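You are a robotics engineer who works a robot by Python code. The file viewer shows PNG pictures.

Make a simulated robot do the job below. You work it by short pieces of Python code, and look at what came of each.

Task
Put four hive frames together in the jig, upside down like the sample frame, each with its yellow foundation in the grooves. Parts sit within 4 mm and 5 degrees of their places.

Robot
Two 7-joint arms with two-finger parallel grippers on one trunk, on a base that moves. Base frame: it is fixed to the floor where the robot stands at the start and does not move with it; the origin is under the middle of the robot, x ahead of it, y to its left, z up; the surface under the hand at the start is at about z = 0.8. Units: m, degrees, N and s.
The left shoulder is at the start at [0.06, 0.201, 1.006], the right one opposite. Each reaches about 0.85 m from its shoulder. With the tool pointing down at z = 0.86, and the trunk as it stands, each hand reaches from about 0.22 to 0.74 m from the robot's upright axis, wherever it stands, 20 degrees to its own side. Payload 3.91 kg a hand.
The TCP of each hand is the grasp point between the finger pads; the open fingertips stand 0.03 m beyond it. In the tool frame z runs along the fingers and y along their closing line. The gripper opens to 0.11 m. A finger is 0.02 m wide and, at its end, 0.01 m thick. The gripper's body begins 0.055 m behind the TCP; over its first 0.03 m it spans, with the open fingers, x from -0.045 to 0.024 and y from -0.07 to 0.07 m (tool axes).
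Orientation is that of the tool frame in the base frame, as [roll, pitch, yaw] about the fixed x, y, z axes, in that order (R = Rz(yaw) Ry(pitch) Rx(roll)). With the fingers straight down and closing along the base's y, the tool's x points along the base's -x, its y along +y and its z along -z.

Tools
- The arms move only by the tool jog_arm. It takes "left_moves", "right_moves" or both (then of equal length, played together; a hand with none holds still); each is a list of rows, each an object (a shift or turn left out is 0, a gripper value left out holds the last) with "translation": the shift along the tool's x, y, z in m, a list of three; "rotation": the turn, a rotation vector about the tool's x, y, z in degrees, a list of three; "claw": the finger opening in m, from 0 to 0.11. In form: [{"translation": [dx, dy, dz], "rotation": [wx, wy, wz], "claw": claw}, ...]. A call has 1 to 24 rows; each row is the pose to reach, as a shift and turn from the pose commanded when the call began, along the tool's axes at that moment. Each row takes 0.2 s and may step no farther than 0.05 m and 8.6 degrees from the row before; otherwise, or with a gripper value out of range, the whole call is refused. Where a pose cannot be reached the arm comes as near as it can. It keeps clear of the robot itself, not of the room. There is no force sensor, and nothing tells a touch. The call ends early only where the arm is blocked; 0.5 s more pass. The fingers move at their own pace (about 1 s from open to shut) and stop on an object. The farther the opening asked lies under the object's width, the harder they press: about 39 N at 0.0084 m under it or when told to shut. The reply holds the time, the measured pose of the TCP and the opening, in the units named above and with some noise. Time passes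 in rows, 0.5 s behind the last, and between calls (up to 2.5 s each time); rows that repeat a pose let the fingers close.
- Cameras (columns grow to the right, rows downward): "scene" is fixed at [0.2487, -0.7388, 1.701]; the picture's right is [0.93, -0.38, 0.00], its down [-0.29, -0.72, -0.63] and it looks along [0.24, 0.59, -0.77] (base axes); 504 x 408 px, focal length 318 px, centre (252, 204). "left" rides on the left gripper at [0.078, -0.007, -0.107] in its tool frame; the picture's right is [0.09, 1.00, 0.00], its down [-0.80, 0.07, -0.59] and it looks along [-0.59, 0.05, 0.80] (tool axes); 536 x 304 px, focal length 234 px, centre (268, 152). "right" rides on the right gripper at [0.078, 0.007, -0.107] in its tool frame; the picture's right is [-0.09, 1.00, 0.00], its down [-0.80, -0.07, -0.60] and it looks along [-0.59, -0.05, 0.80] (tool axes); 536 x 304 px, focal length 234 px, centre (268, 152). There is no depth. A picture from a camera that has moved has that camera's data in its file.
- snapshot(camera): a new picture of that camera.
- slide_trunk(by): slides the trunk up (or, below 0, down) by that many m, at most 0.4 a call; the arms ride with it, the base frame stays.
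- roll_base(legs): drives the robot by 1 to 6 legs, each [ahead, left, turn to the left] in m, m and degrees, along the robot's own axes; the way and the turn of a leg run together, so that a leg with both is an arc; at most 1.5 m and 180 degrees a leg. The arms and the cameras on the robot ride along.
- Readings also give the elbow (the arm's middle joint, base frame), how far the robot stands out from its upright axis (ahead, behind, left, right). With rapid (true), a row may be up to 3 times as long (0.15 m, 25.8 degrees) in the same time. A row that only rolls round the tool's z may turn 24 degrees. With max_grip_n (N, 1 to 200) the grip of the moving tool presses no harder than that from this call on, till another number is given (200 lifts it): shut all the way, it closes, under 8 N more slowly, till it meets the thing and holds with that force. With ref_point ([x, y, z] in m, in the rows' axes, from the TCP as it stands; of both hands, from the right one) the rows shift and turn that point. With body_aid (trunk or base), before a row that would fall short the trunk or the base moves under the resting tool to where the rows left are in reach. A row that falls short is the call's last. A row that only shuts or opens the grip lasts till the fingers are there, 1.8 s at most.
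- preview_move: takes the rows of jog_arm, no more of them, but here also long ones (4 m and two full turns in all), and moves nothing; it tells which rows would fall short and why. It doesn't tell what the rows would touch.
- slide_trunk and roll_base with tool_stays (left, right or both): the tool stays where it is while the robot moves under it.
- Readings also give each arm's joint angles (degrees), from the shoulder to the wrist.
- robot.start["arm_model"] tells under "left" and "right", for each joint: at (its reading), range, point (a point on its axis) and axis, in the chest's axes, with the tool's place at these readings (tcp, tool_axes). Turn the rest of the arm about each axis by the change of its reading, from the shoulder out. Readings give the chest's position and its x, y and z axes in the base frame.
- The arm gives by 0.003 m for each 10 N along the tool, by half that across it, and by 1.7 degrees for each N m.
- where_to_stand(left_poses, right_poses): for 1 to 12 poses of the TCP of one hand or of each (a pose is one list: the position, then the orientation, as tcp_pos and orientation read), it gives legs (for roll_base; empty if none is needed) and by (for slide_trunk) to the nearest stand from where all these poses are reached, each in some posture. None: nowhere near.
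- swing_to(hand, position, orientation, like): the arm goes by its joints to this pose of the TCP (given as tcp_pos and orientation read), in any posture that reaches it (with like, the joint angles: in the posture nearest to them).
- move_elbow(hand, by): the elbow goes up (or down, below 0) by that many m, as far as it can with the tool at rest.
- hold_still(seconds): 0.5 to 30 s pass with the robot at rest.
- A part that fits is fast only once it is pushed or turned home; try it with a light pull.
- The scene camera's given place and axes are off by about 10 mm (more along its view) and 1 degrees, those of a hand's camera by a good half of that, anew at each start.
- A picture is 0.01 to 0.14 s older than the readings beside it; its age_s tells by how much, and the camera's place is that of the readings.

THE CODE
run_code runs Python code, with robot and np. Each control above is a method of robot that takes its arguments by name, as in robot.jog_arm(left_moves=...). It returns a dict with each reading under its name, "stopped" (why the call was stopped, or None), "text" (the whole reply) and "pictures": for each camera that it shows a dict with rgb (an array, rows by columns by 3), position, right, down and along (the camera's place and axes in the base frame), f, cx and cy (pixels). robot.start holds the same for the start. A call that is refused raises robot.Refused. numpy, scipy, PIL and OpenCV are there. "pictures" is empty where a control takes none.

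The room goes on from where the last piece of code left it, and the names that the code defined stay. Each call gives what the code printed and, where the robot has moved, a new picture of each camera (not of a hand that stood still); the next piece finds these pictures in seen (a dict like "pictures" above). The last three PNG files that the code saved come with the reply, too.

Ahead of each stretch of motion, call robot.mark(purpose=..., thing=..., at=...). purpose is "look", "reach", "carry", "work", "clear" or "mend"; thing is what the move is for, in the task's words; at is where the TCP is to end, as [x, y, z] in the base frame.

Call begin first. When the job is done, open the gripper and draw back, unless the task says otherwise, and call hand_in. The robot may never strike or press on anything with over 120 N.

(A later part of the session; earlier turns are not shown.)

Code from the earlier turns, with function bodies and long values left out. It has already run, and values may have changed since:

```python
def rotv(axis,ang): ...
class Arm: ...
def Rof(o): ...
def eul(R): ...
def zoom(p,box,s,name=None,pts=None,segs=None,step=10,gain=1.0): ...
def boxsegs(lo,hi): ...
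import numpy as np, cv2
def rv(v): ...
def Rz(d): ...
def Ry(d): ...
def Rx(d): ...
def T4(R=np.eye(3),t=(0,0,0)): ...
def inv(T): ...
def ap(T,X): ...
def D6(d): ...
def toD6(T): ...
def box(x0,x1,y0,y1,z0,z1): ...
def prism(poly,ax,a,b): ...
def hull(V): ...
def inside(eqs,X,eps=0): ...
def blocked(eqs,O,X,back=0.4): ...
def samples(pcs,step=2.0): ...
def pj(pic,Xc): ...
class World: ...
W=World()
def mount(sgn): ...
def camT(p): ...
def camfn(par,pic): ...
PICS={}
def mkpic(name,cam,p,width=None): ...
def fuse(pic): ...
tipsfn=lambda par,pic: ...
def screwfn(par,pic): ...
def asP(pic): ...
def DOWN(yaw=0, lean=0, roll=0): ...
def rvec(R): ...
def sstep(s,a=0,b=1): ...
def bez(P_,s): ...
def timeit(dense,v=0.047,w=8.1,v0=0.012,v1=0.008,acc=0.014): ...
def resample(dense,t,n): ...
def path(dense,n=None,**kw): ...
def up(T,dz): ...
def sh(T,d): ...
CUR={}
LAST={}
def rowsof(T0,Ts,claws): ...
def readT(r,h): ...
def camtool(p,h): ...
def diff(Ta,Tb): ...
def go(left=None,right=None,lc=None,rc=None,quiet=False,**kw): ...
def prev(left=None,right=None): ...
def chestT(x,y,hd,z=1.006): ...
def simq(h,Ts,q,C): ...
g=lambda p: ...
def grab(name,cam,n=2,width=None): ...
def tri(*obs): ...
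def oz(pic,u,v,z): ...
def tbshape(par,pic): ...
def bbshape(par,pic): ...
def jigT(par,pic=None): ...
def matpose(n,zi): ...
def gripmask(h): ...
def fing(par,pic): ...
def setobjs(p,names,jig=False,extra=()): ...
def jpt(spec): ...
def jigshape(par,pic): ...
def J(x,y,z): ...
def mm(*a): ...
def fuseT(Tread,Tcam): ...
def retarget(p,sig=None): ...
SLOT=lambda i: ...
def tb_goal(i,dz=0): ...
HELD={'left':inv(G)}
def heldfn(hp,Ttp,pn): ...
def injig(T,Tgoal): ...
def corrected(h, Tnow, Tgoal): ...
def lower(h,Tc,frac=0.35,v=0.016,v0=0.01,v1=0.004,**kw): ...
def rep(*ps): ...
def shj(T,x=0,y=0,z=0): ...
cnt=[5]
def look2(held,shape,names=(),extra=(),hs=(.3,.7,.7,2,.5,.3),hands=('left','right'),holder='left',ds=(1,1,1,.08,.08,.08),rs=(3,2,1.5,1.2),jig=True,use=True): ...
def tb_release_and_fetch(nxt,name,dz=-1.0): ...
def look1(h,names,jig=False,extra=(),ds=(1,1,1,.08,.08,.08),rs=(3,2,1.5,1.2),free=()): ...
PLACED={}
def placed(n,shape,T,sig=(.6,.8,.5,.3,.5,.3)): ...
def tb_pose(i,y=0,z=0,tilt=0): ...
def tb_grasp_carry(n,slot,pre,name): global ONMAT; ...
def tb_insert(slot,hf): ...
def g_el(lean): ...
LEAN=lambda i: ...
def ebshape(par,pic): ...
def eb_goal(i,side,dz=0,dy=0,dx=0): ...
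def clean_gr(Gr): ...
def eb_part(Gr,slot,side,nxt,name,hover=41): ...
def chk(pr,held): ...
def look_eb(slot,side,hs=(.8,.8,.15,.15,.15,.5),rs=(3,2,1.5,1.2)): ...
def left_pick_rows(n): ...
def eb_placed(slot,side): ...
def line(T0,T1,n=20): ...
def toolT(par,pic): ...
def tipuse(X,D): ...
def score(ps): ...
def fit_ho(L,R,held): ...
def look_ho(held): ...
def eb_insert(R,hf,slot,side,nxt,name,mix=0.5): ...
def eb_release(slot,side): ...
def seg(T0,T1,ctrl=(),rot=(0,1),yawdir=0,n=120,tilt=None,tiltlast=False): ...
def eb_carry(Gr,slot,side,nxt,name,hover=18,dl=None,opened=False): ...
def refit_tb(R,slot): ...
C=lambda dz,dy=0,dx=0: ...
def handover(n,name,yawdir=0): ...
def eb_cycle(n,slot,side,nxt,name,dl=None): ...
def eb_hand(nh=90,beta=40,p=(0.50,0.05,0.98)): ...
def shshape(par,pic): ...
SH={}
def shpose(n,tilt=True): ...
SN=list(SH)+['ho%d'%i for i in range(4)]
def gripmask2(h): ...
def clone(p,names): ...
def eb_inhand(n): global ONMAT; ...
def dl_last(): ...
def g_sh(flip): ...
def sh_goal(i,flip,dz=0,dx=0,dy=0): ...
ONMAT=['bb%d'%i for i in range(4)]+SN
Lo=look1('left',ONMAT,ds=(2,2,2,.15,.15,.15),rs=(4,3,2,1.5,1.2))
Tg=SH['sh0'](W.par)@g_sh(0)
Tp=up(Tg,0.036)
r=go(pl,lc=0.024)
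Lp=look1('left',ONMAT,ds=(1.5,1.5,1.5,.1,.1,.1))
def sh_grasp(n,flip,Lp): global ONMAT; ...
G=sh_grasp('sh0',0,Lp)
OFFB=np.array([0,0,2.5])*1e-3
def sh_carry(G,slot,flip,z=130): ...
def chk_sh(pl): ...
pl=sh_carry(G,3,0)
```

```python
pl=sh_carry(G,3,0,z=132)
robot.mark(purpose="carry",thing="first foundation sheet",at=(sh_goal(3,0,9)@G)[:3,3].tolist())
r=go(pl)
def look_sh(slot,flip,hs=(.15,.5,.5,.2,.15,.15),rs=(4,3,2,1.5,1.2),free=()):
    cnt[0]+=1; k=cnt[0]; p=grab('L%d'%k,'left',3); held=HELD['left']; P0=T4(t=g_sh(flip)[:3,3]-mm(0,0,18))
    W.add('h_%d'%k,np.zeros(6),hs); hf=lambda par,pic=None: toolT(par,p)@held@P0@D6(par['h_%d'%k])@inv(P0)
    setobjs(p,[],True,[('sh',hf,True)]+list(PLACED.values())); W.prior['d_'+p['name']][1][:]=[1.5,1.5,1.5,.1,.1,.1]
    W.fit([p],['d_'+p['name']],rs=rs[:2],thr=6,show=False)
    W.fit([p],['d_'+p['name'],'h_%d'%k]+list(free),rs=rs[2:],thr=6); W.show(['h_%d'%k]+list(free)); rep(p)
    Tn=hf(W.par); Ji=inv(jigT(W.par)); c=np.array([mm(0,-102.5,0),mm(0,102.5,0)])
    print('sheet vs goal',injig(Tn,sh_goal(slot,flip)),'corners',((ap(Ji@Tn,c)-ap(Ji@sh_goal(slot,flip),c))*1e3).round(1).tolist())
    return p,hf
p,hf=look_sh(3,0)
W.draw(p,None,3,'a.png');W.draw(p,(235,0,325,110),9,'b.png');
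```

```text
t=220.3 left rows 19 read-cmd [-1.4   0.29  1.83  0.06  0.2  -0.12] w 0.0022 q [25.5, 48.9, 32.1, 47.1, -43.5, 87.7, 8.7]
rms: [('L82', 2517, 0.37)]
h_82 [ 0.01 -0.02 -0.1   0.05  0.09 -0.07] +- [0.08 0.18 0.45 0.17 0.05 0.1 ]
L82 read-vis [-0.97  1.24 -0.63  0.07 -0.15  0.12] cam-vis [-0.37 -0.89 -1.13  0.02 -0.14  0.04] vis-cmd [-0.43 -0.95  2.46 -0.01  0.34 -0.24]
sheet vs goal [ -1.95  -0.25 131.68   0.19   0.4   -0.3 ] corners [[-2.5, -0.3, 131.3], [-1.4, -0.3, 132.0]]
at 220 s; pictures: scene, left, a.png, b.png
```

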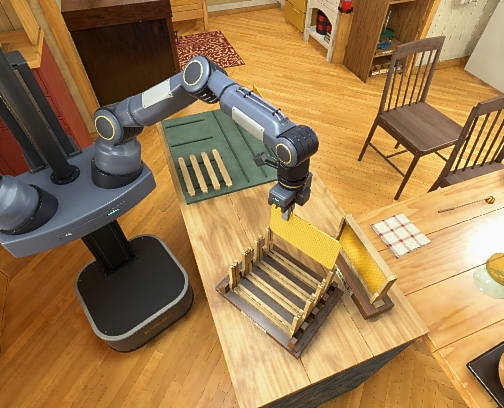

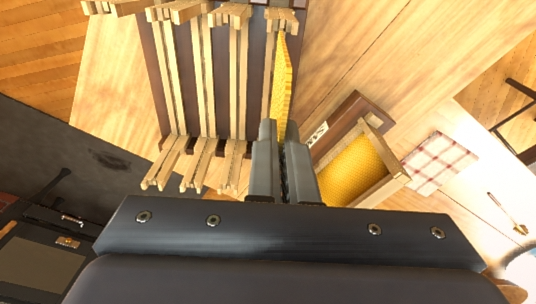

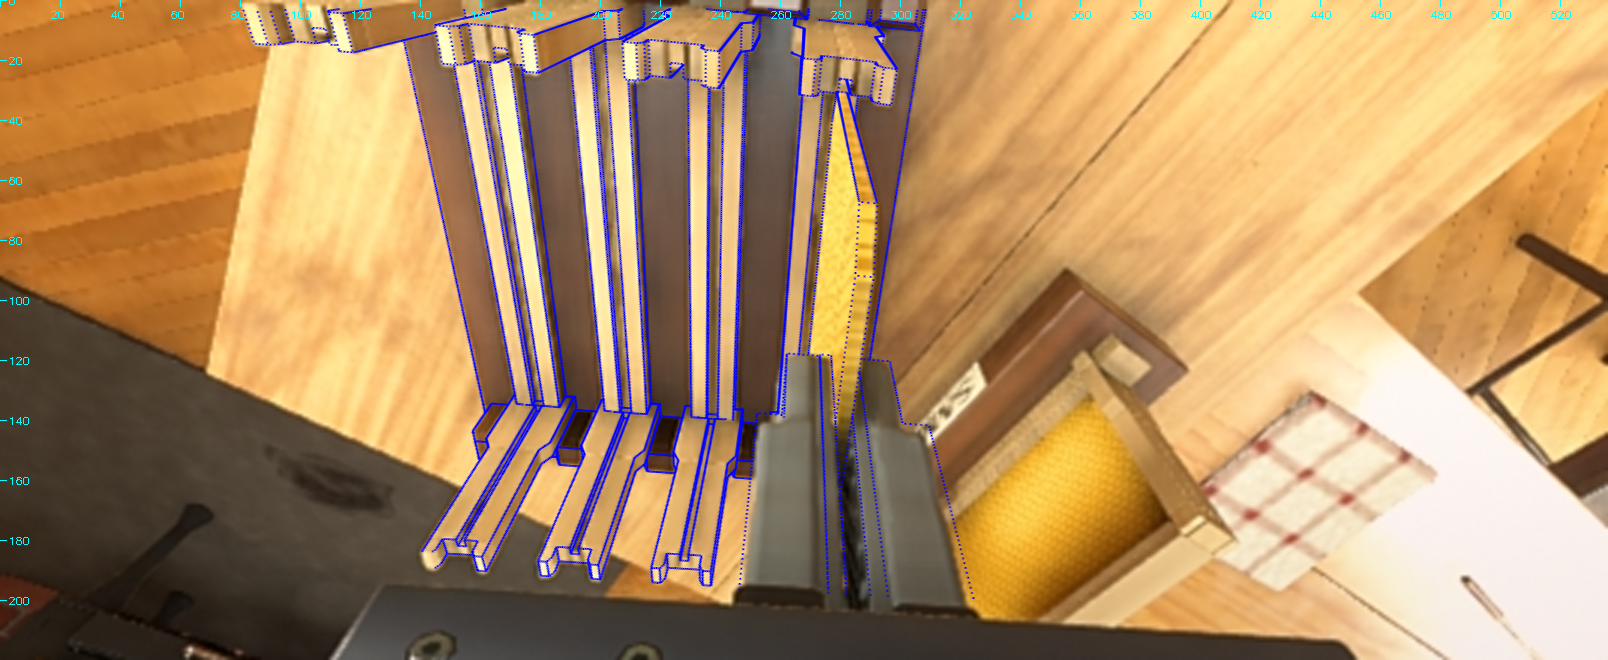

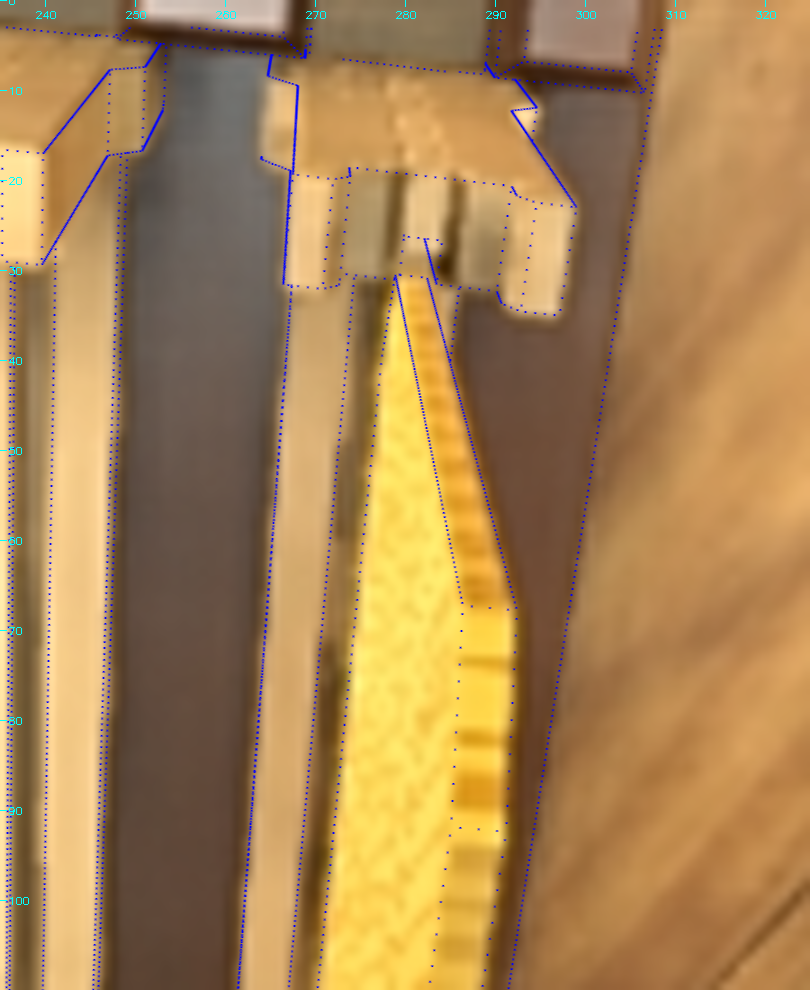

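```python
import inspect
p,hf=look_sh(3,0)
W.draw(p,(200,0,380,200),5,'a.png')
from PIL import Image
Image.fromarray(robot.snapshot(camera='left')['pictures']['left']['rgb']).resize((1072,608),Image.LANCZOS).save('b.png')
s=grab('S%d'%cnt[0],'scene',4)
print(s.keys())
Image.fromarray(np.clip(s['rgb'],0,255).astype(np.uint8)).resize((1260,1020),Image.LANCZOS).save('c.png')
```

```text
rms: [('L83', 2520, 0.37)]
h_83 [ 0.01 -0.02 -0.1   0.05  0.09 -0.07] +- [0.08 0.18 0.45 0.17 0.05 0.1 ]
L83 read-vis [-0.97  1.24 -0.63  0.07 -0.15  0.12] cam-vis [-0.37 -0.88 -1.13  0.02 -0.14  0.04] vis-cmd [-0.43 -0.95  2.45 -0.01  0.34 -0.24]
sheet vs goal [ -1.95  -0.25 131.67   0.19   0.4   -0.3 ] corners [[-2.5, -0.3, 131.3], [-1.4, -0.3, 132.0]]
dict_keys(['name', 'cam', 'rgb', 'f', 'cx', 'cy', 'Tc', 'width', 'objs', 'T'])
at 220 s; pictures: a.png, b.png, c.png
```

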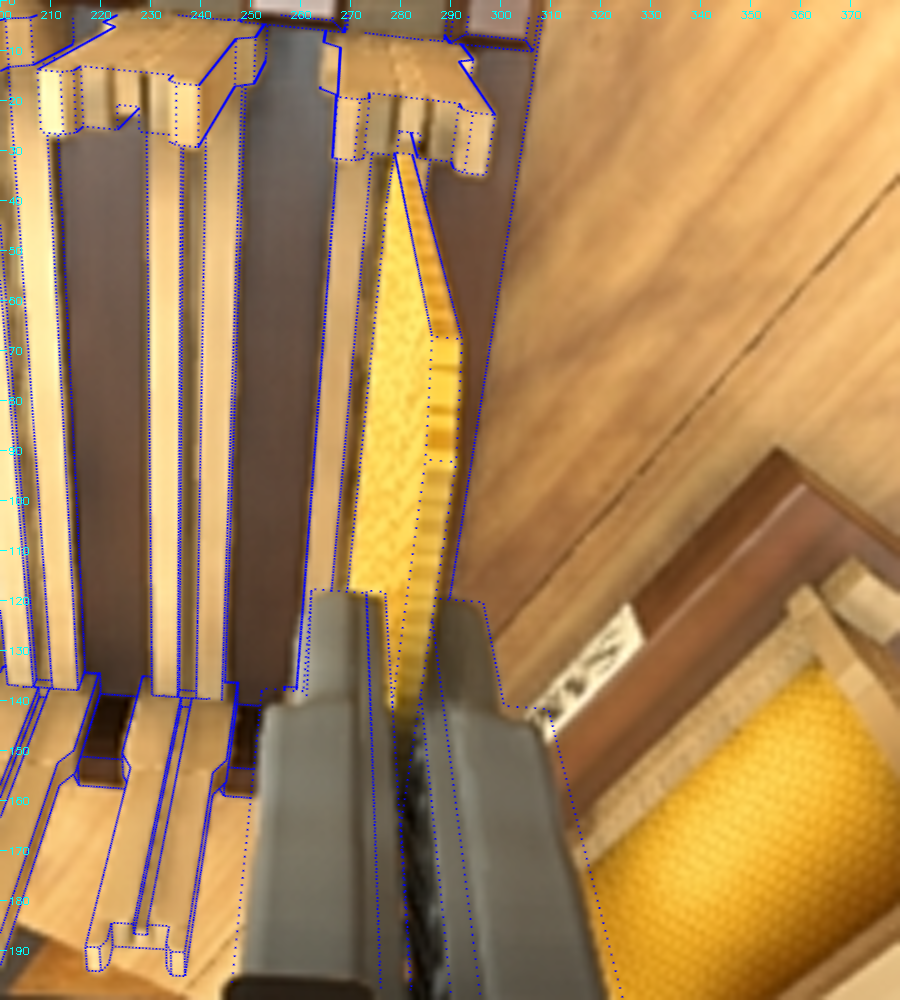

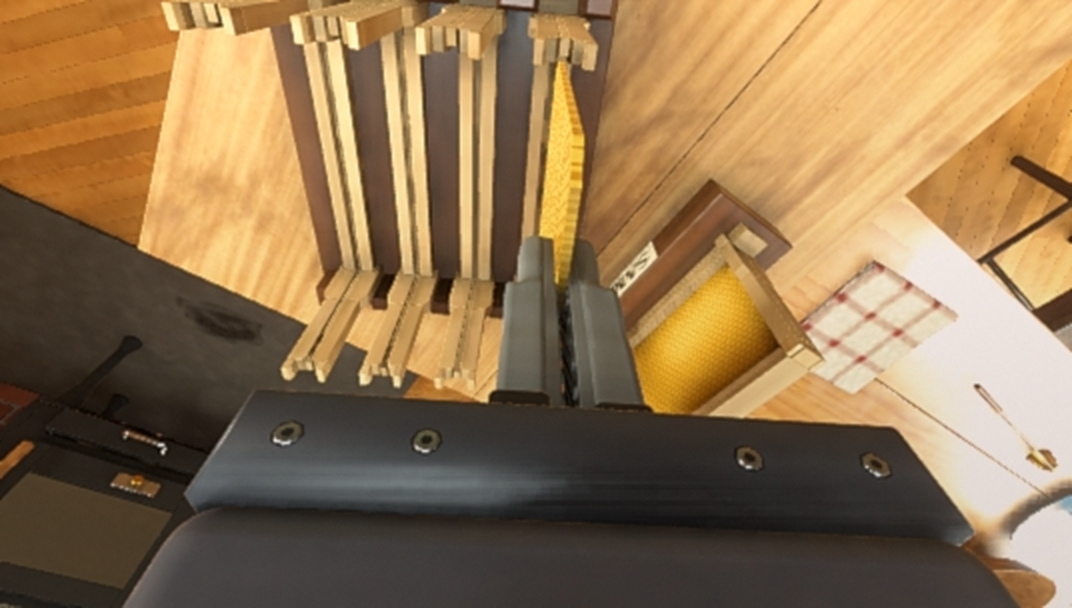

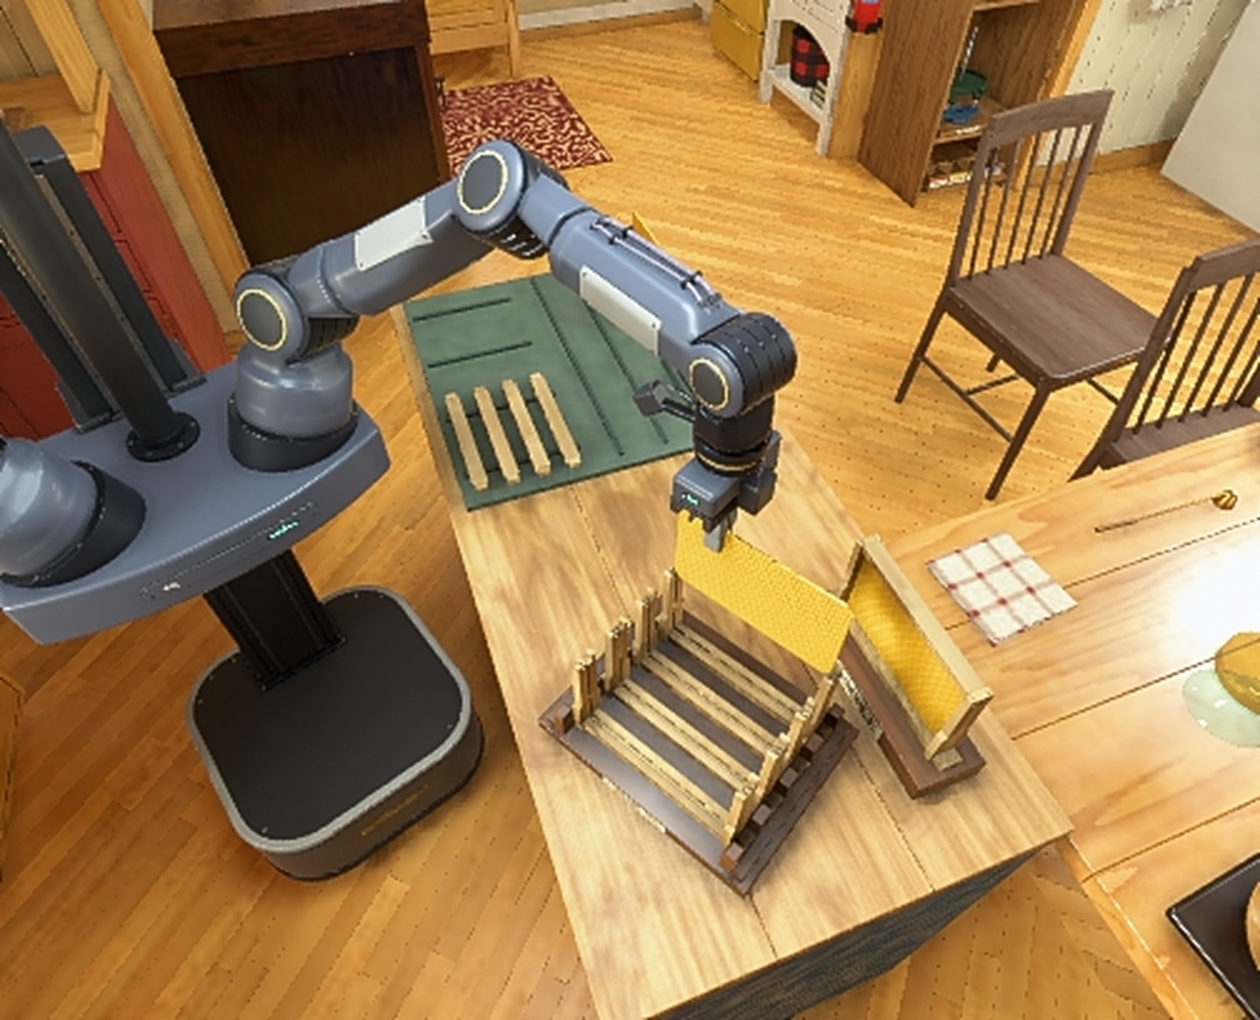

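```python
Tc=corrected('left',hf(W.par),sh_goal(3,0,126))
print(diff(Tc,CUR['left']).round(2))
pl=lower('left',Tc,frac=0.6,v=0.004,v0=0.003,v1=0.002); print(len(pl))
robot.mark(purpose='carry',thing='first foundation sheet',at=(sh_goal(3,0,9)@G)[:3,3].round(3).tolist())
go(pl)
p,hf=look_sh(3,0)
W.draw(p,(245,0,325,100),10,'a.png'); W.draw(p,(245,0,325,100),10,'b.png',model=False)
```

```text
[ 0.39  0.97 -5.85  0.01 -0.44  0.3 ]
2
t=221.0 left rows 2 read-cmd [-1.2  -2.08  2.18  0.02  0.06  0.18] w 0.0022 q [25.9, 48.5, 31.7, 48.9, -43.7, 86.1, 9.7]
rms: [('L84', 2447, 0.34)]
h_84 [ 0.07 -0.11 -0.07 -0.02  0.03 -0.01] +- [0.09 0.19 0.46 0.14 0.08 0.12]
L84 read-vis [-0.99 -1.96 -1.56  0.22 -0.07  0.18] cam-vis [ 0.77 -1.9  -2.49  0.04 -0.25  0.02] vis-cmd [-0.21 -0.12  3.74 -0.2   0.13  0.  ]
sheet vs goal [  1.29  -0.19 127.65  -0.34  -0.17   0.3 ] corners [[1.8, -0.2, 128.3], [0.8, -0.2, 127.0]]
at 221 s; pictures: scene, left, a.png, b.png
```

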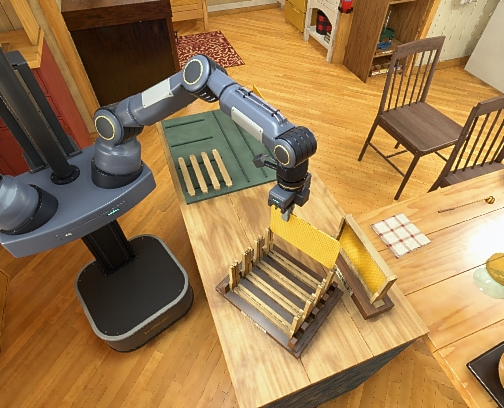

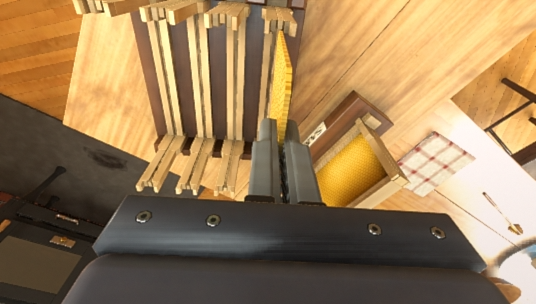

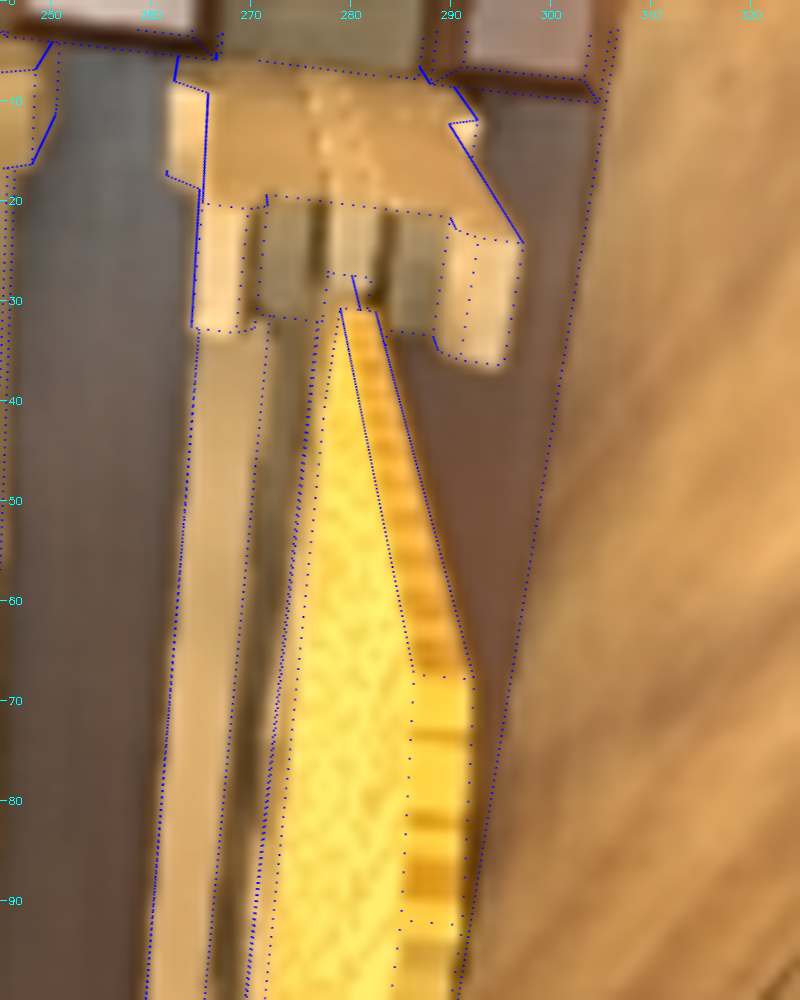

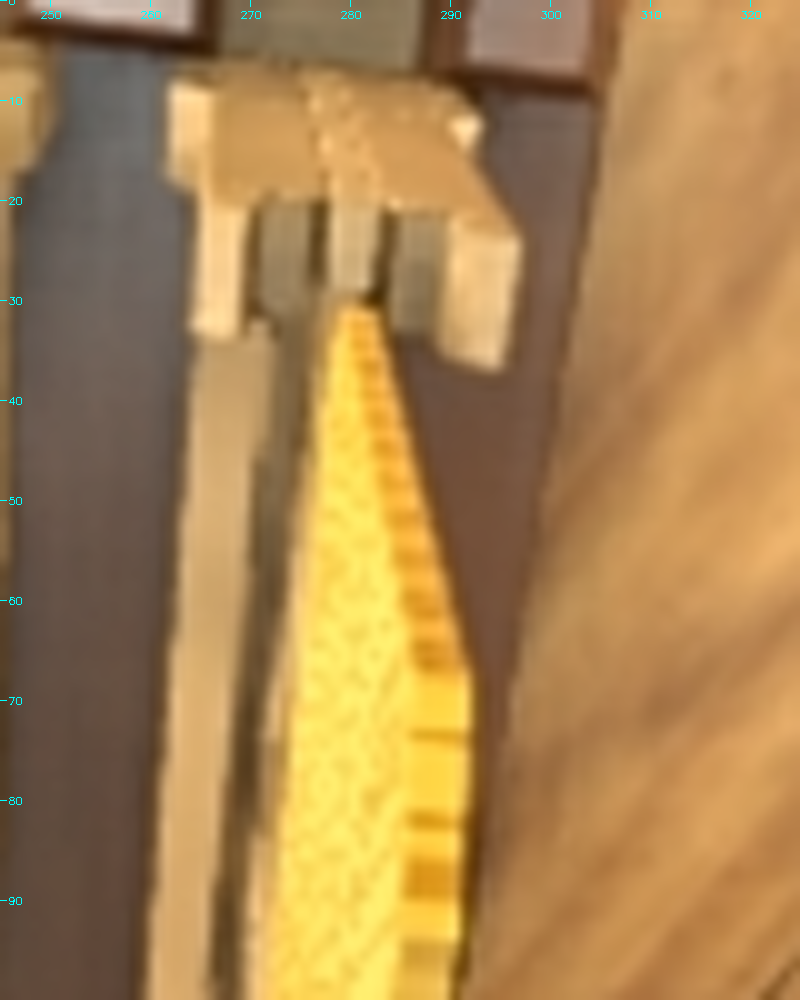

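```python
s=grab('S%d'%cnt[0],'scene',8)
setobjs(s,[],True,[('sh',hf,True)]+list(PLACED.values()))
print([k for k in W.par if k.startswith('d_S') or 'scene' in k])
W.draw(s,(300,230,360,300),12,'a.png'); W.draw(s,(300,230,360,300),12,'b.png',model=False)
```

```text
['c_scene']
at 221 s; pictures: a.png, b.png
```

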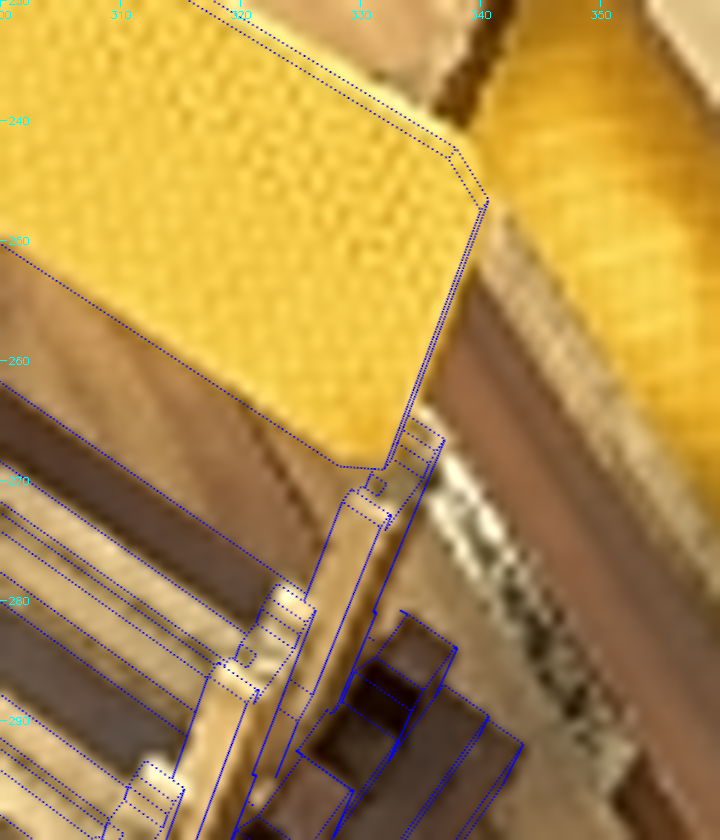

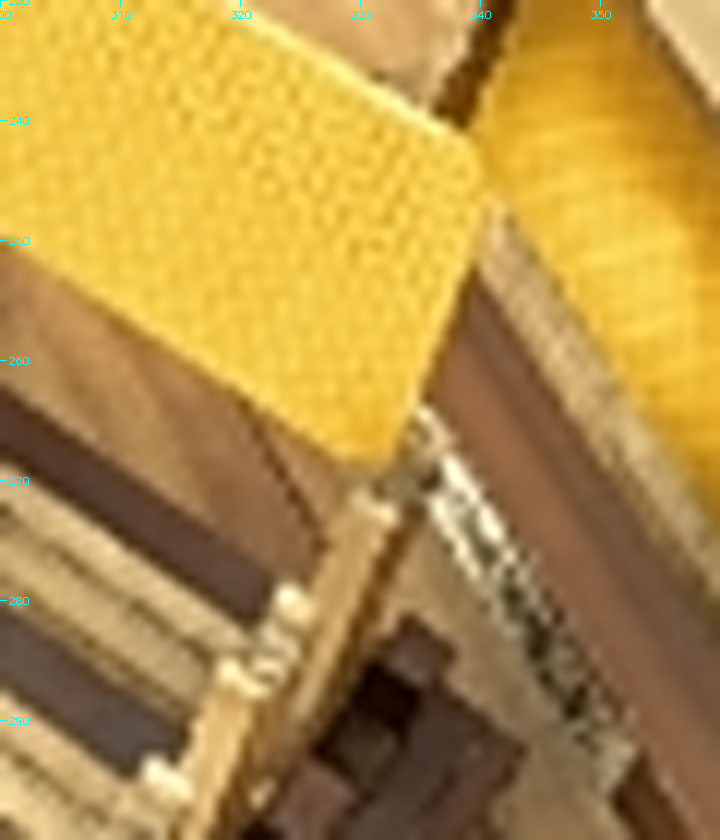

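```python
Tn=hf(W.par); Tg=sh_goal(3,0,127.65); 
def partial(Tn,Tg,k):
    D=inv(Tn)@Tg; return Tn@T4(rv(rvec(D[:3,:3])*k),D[:3,3]*k)
Tp=partial(Tn,Tg,0.7)
Tc=corrected('left',Tn,Tp)
pl=[up(Tc,-d*1e-3) for d in (1,2.5,5,8,11.5,15)]
go(pl)
p,hf=look_sh(3,0)
W.draw(p,(245,0,325,100),10,'a.png')
s=grab('S%d'%cnt[0],'scene',8); setobjs(s,[],True,[('sh',hf,True)]+list(PLACED.values()))
W.draw(s,(300,235,360,305),12,'b.png'); W.draw(s,(300,235,360,305),12,'c.png',model=False)
```

```text
t=222.6 left rows 6 read-cmd [-0.97 -0.04  2.45 -0.01  0.03  0.09] w 0.0022 q [26.5, 49.1, 31.4, 50.1, -43.7, 84.4, 9.8]
rms: [('L85', 2473, 0.35)]
h_85 [ 0.09 -0.24 -0.09 -0.14 -0.09 -0.03] +- [0.09 0.2  0.45 0.15 0.08 0.11]
L85 read-vis [-0.4   0.19 -1.29  0.17 -0.03  0.18] cam-vis [ 0.79 -0.81 -0.88  0.08 -0.13  0.09] vis-cmd [-0.57 -0.22  3.74 -0.18  0.06 -0.1 ]
sheet vs goal [  0.29  -0.34 112.75  -0.23  -0.24  -0.04] corners [[0.2, -0.3, 113.2], [0.4, -0.3, 112.3]]
at 223 s; pictures: scene, left, a.png, b.png, c.png
```

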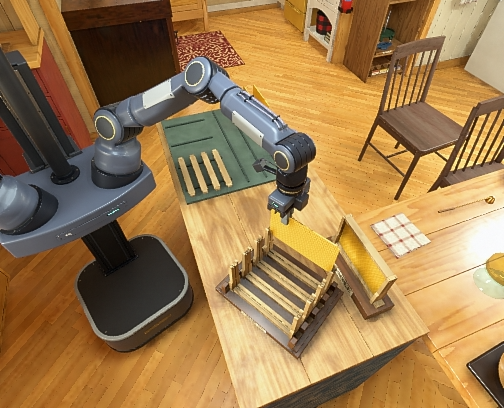

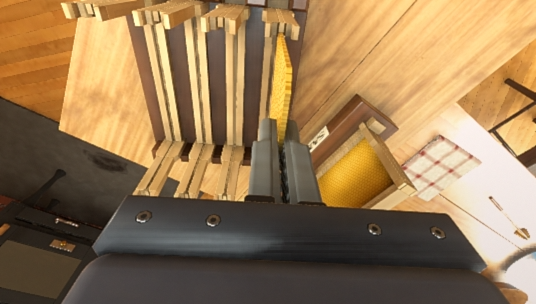

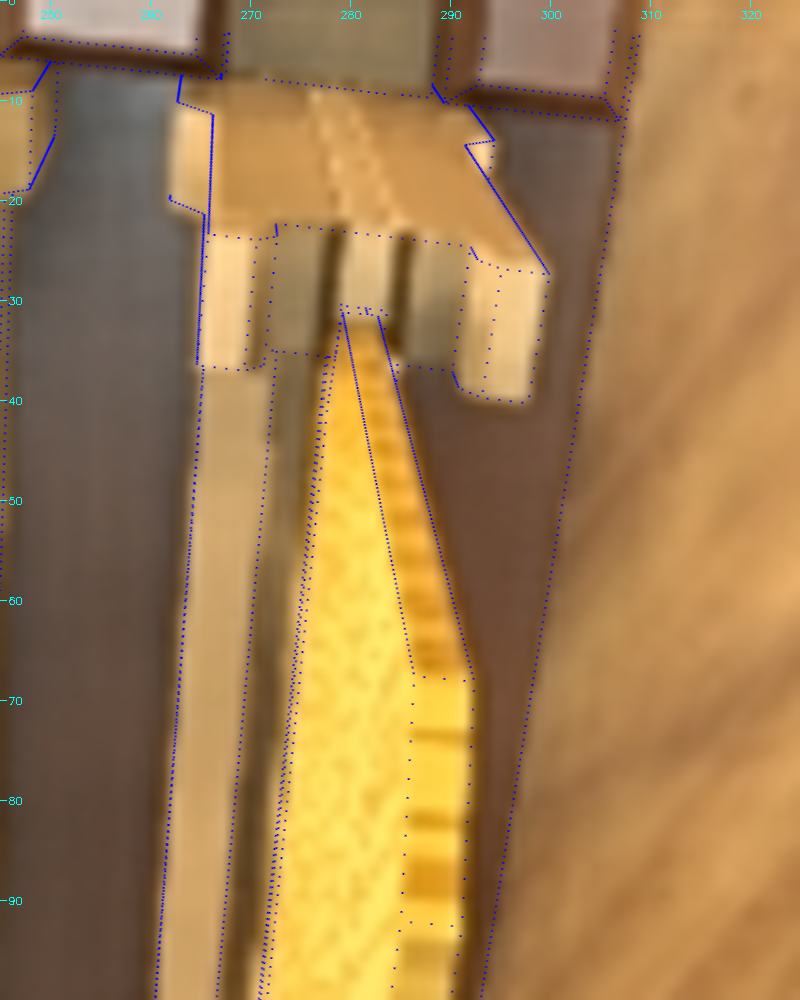

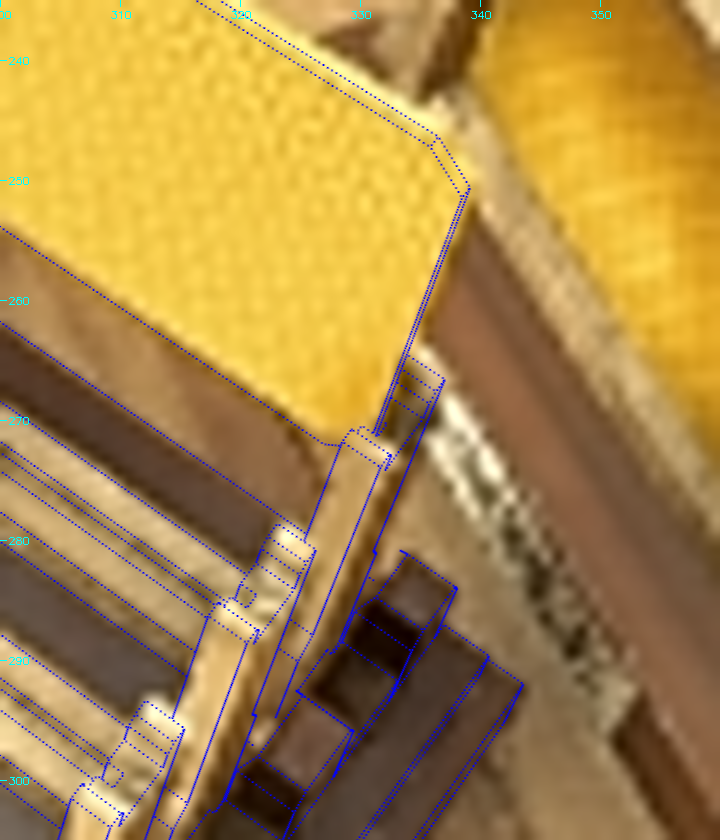

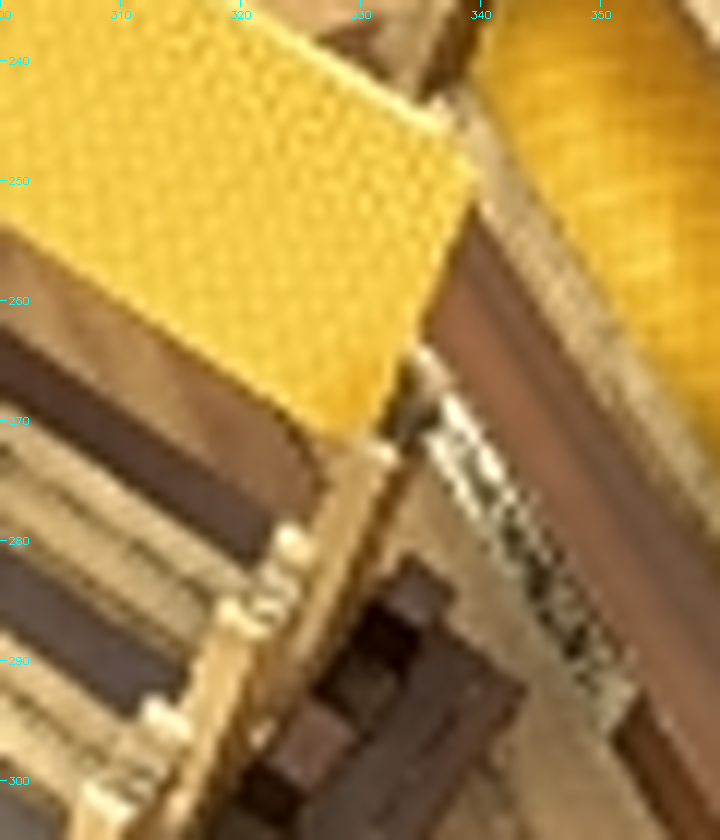

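```python
Tn=hf(W.par)
def sh_seat(i,flip,dz):
    # seat pose: centred on the top bar's groove at the bottom
    return sh_goal(i,flip,dz)
Ji=inv(jigT(W.par))
for e in ('EB3R','EB3L'):
    print(e,(ap(Ji@PLACED[e][1](W.par),np.array([mm(130,0,9.5),mm(15,0,9.5)]))*1e3).round(1).tolist())
print('TB3',(ap(Ji@PLACED['TB3'][1](W.par),np.array([mm(0,-100,0),mm(0,100,0)]))*1e3).round(1).tolist())
Tc=corrected('left',Tn,sh_goal(3,0,10))
print(diff(Tc,CUR['left']).round(2))
pl=lower('left',Tc,frac=0.5,v=0.016,v0=0.006,v1=0.003); print(len(pl),[round(T[2,3],4) for T in pl])
```

```text
EB3R [[78.8, -100.0, 130.1], [78.6, -99.7, 15.1]]
EB3L [[77.8, 100.1, 129.8], [77.6, 100.1, 14.8]]
TB3 [[78.1, 99.5, 0.4], [78.1, -100.5, 0.4]]
[   0.23   -0.05 -102.53    0.09    0.31    0.04]
9 [np.float64(1.0505), np.float64(1.0391), np.float64(1.0249), np.float64(1.0105), np.float64(0.9962), np.float64(0.9818), np.float64(0.9691), np.float64(0.9603), np.float64(0.9554)]
at 223 s; pictures: none, as the robot has not moved
```

```python
pl=pl[:-1]+[up(Tc,0.003),Tc]
go(pl)
p,hf=look_sh(3,0)
W.draw(p,(200,0,380,200),5,'a.png')
s=grab('S%d'%cnt[0],'scene',8); setobjs(s,[],True,[('sh',hf,True)]+list(PLACED.values()))
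W.draw(s,(250,210,360,320),8,'b.png'); W.draw(s,(250,210,360,320),8,'c.png',model=False)
```

```text
t=224.9 left rows 10 read-cmd [ 0.49  0.11  2.28 -0.16  0.02 -0.05] w 0.0022 q [29.4, 55.7, 28.0, 55.8, -44.9, 72.1, 11.7]
rms: [('L86', 2080, 0.37)]
h_86 [ 0.05 -0.22  0.16  0.01  0.02  0.03] +- [0.09 0.26 0.45 0.2  0.15 0.13]
L86 read-vis [ 1.11  0.34 -1.43  0.17 -0.05  0.08] cam-vis [ 0.67 -1.77 -1.8   0.15 -0.12  0.17] vis-cmd [-0.62 -0.23  3.71 -0.33  0.07 -0.13]
sheet vs goal [-0.45  0.06 10.19  0.02  0.19  0.04] corners [[-0.4, 0.1, 10.2], [-0.5, 0.1, 10.2]]
at 225 s; pictures: scene, left, a.png, b.png, c.png
```

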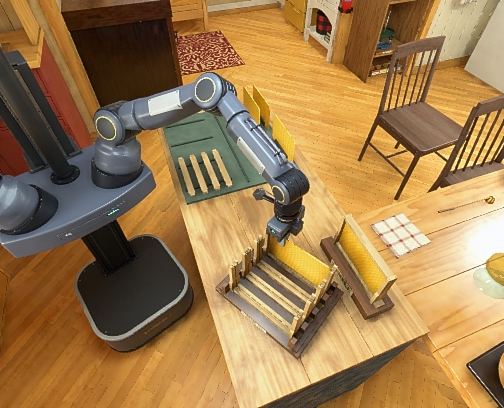

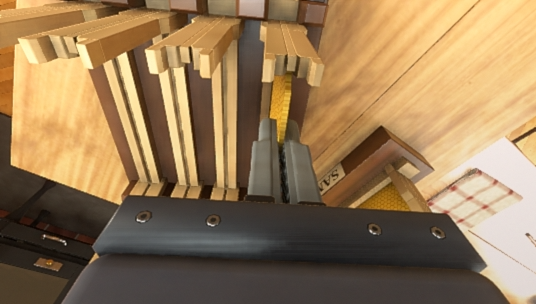

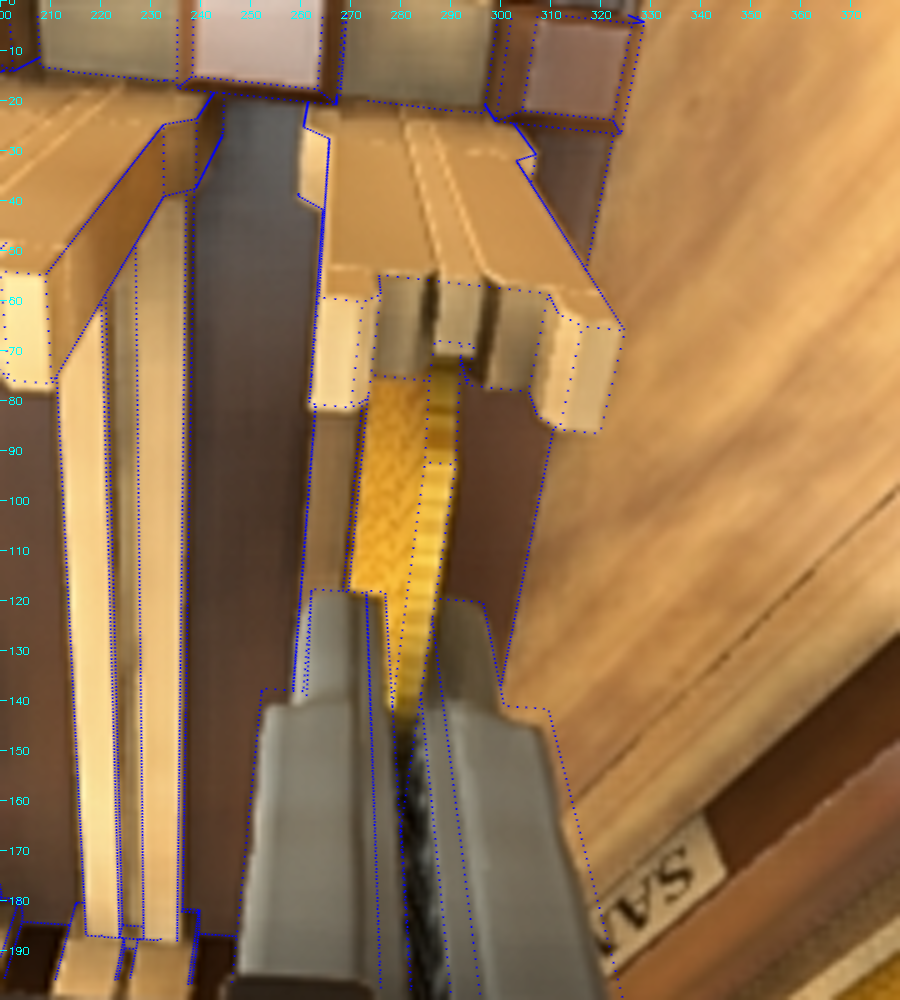

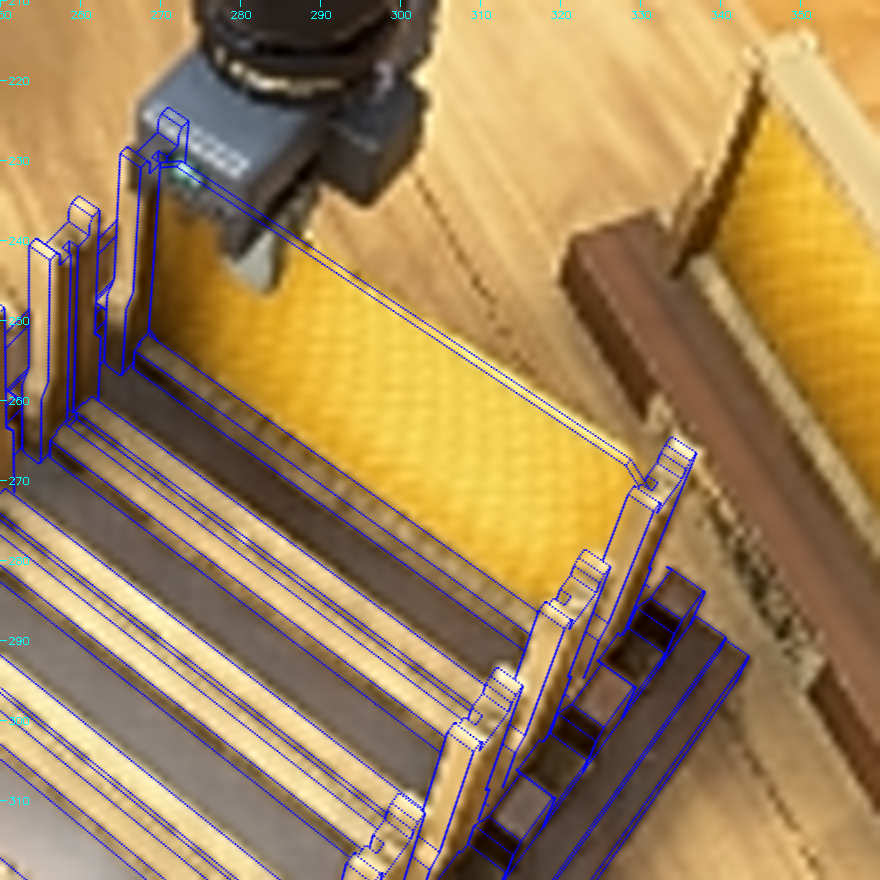

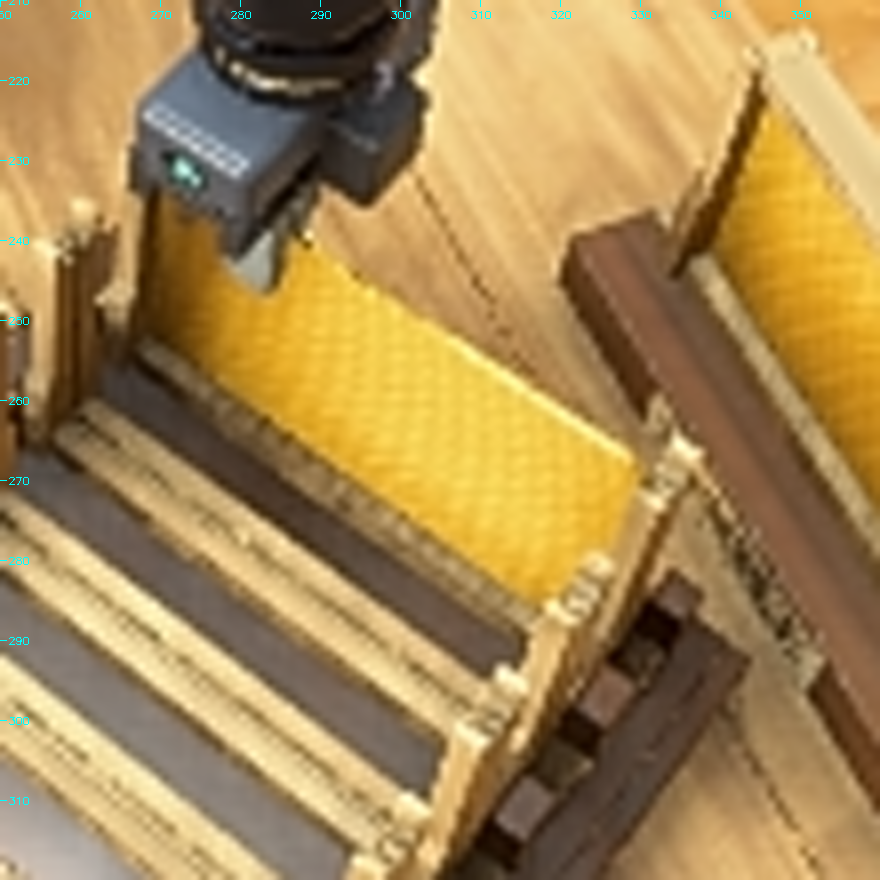

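```python
Tn=hf(W.par); print(list(SH.keys()),OFFB,ONMAT)
def sh_next(n,flip,press=0.003):
    c=CUR['left']; c0=up(c,-press); c1=up(c,0.04)
    Tp=up(SH[n](W.par)@g_sh(flip),0.036); a=c1[:3,3]; b=Tp[:3,3]
    d=line(c0,c1)+seg(c1,Tp,[a+[0,0,0.05],b+[-0.0,0,0.09]],rot=(0.1,0.85),yawdir=(1 if flip else -1) if abs(diff(Tp,c1)[5])>100 else 0)[1:]
    pl=path(d,w=8.5,v=0.049,v0=0.012,v1=0.008,acc=0.012)
    return c0,pl
c0,pl=sh_next('sh2',0)
for T in pl: print(T[:3,3].round(3),round(np.degrees(np.arctan2(T[1,0],T[0,0])),1))
prev([c0]+pl)
```

```text
['sh0', 'sh1', 'sh2', 'sh3'] [0.     0.     0.0025] ['bb0', 'bb1', 'bb2', 'bb3', 'sh1', 'sh2', 'sh3', 'ho0', 'ho1', 'ho2', 'ho3']
[ 0.525 -0.299  0.969] 117.5
[ 0.525 -0.299  0.997] 117.5
[ 0.538 -0.269  1.015] 116.5
[ 0.557 -0.228  1.024] 113.8
[ 0.576 -0.186  1.03 ] 111.2
[ 0.595 -0.144  1.034] 108.5
[ 0.615 -0.102  1.036] 105.9
[ 0.634 -0.06   1.038] 103.3
[ 0.653 -0.017  1.038] 100.8
[0.672 0.025 1.037] 98.2
[0.692 0.067 1.035] 95.7
[0.711 0.11  1.031] 93.3
[0.73  0.151 1.025] 91.0
[0.748 0.191 1.015] 88.8
[0.761 0.221 1.003] 88.0
[0.769 0.237 0.988] 88.0
[0.771 0.241 0.976] 88.0
every row is in reach
at 225 s; pictures: scene
```

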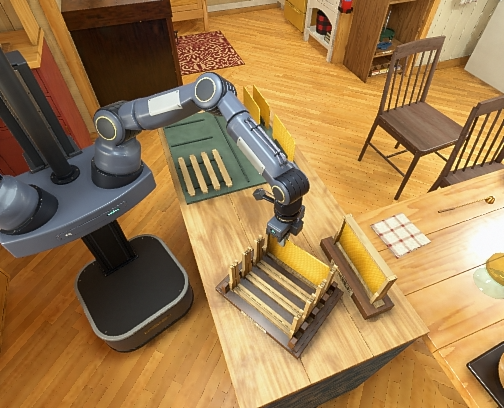

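```python
go([c0,c0],lc=[None,None])
robot.mark(purpose='clear',thing='first foundation sheet',at=pl[1][:3,3].round(3).tolist())
go([c0],lc=[0.024])
p=look1('left',[],True,list(PLACED.values()),ds=(1.5,1.5,1.5,.1,.1,.1))
placed('SH3','sh',sh_goal(3,0,9),sig=(.5,.8,2,.3,.3,.2))
setobjs(p,[],True,list(PLACED.values())); W.fit([p],['d_'+p['name'],'q_SH3'],rs=(3,2,1.5,1.2),thr=6); W.show(['q_SH3'])
W.draw(p,(200,0,380,200),5,'a.png')
robot.mark(purpose='reach',thing='second foundation sheet',at=(SH['sh2'](W.par)@g_sh(0))[:3,3].round(3).tolist())
go(pl)
Lp=look1('left',ONMAT,ds=(1.5,1.5,1.5,.1,.1,.1))
W.draw(Lp,(150,0,420,220),4,'b.png')
print(diff(toolT(W.par,Lp),SH['sh2'](W.par)@g_sh(0)).round(2))
```

```text
t=225.5 left rows 2 read-cmd [-1.41 -0.49  4.88 -0.24 -0.25 -0.05] w 0.0022 q [30.1, 55.9, 29.8, 56.1, -46.6, 72.4, 12.4]
t=226.3 left rows 1 read-cmd [-2.61 -0.89  4.18 -0.2  -0.11 -0.15] w 0.024 q [30.2, 56.1, 29.7, 56.1, -46.5, 72.3, 12.3]
rms: [('L87', 2233, 0.39)]
L87 read-vis [-1.75 -0.83  0.7   0.13 -0.17  0.06] cam-vis [ 0.22 -0.28 -1.92  0.05 -0.14  0.04] vis-cmd [-0.86 -0.06  3.48 -0.33  0.06 -0.21]
rms: [('L87', 2245, 0.36)]
q_SH3 [-0.16  0.12 -0.37 -0.08  0.13 -0.03] +- [0.35 0.64 1.43 0.24 0.18 0.08]
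t=230.2 left rows 17 read-cmd [-0.33  0.59  2.7   0.2  -0.05  0.  ] w 0.024 q [95.6, 44.1, 37.0, 50.2, -32.6, 72.8, -85.5]
rms: [('L88', 1195, 0.23)]
L88 read-vis [-0.52 -2.92 -2.24  0.11  0.22 -0.08] cam-vis [ 0.43 -3.63 -4.44  0.02  0.31 -0.02] vis-cmd [ 0.19  3.5   4.94  0.09 -0.27  0.09]
[ 0.19  3.5  40.94  0.09 -0.27  0.09]
at 230 s; pictures: scene, left, a.png, b.png
```

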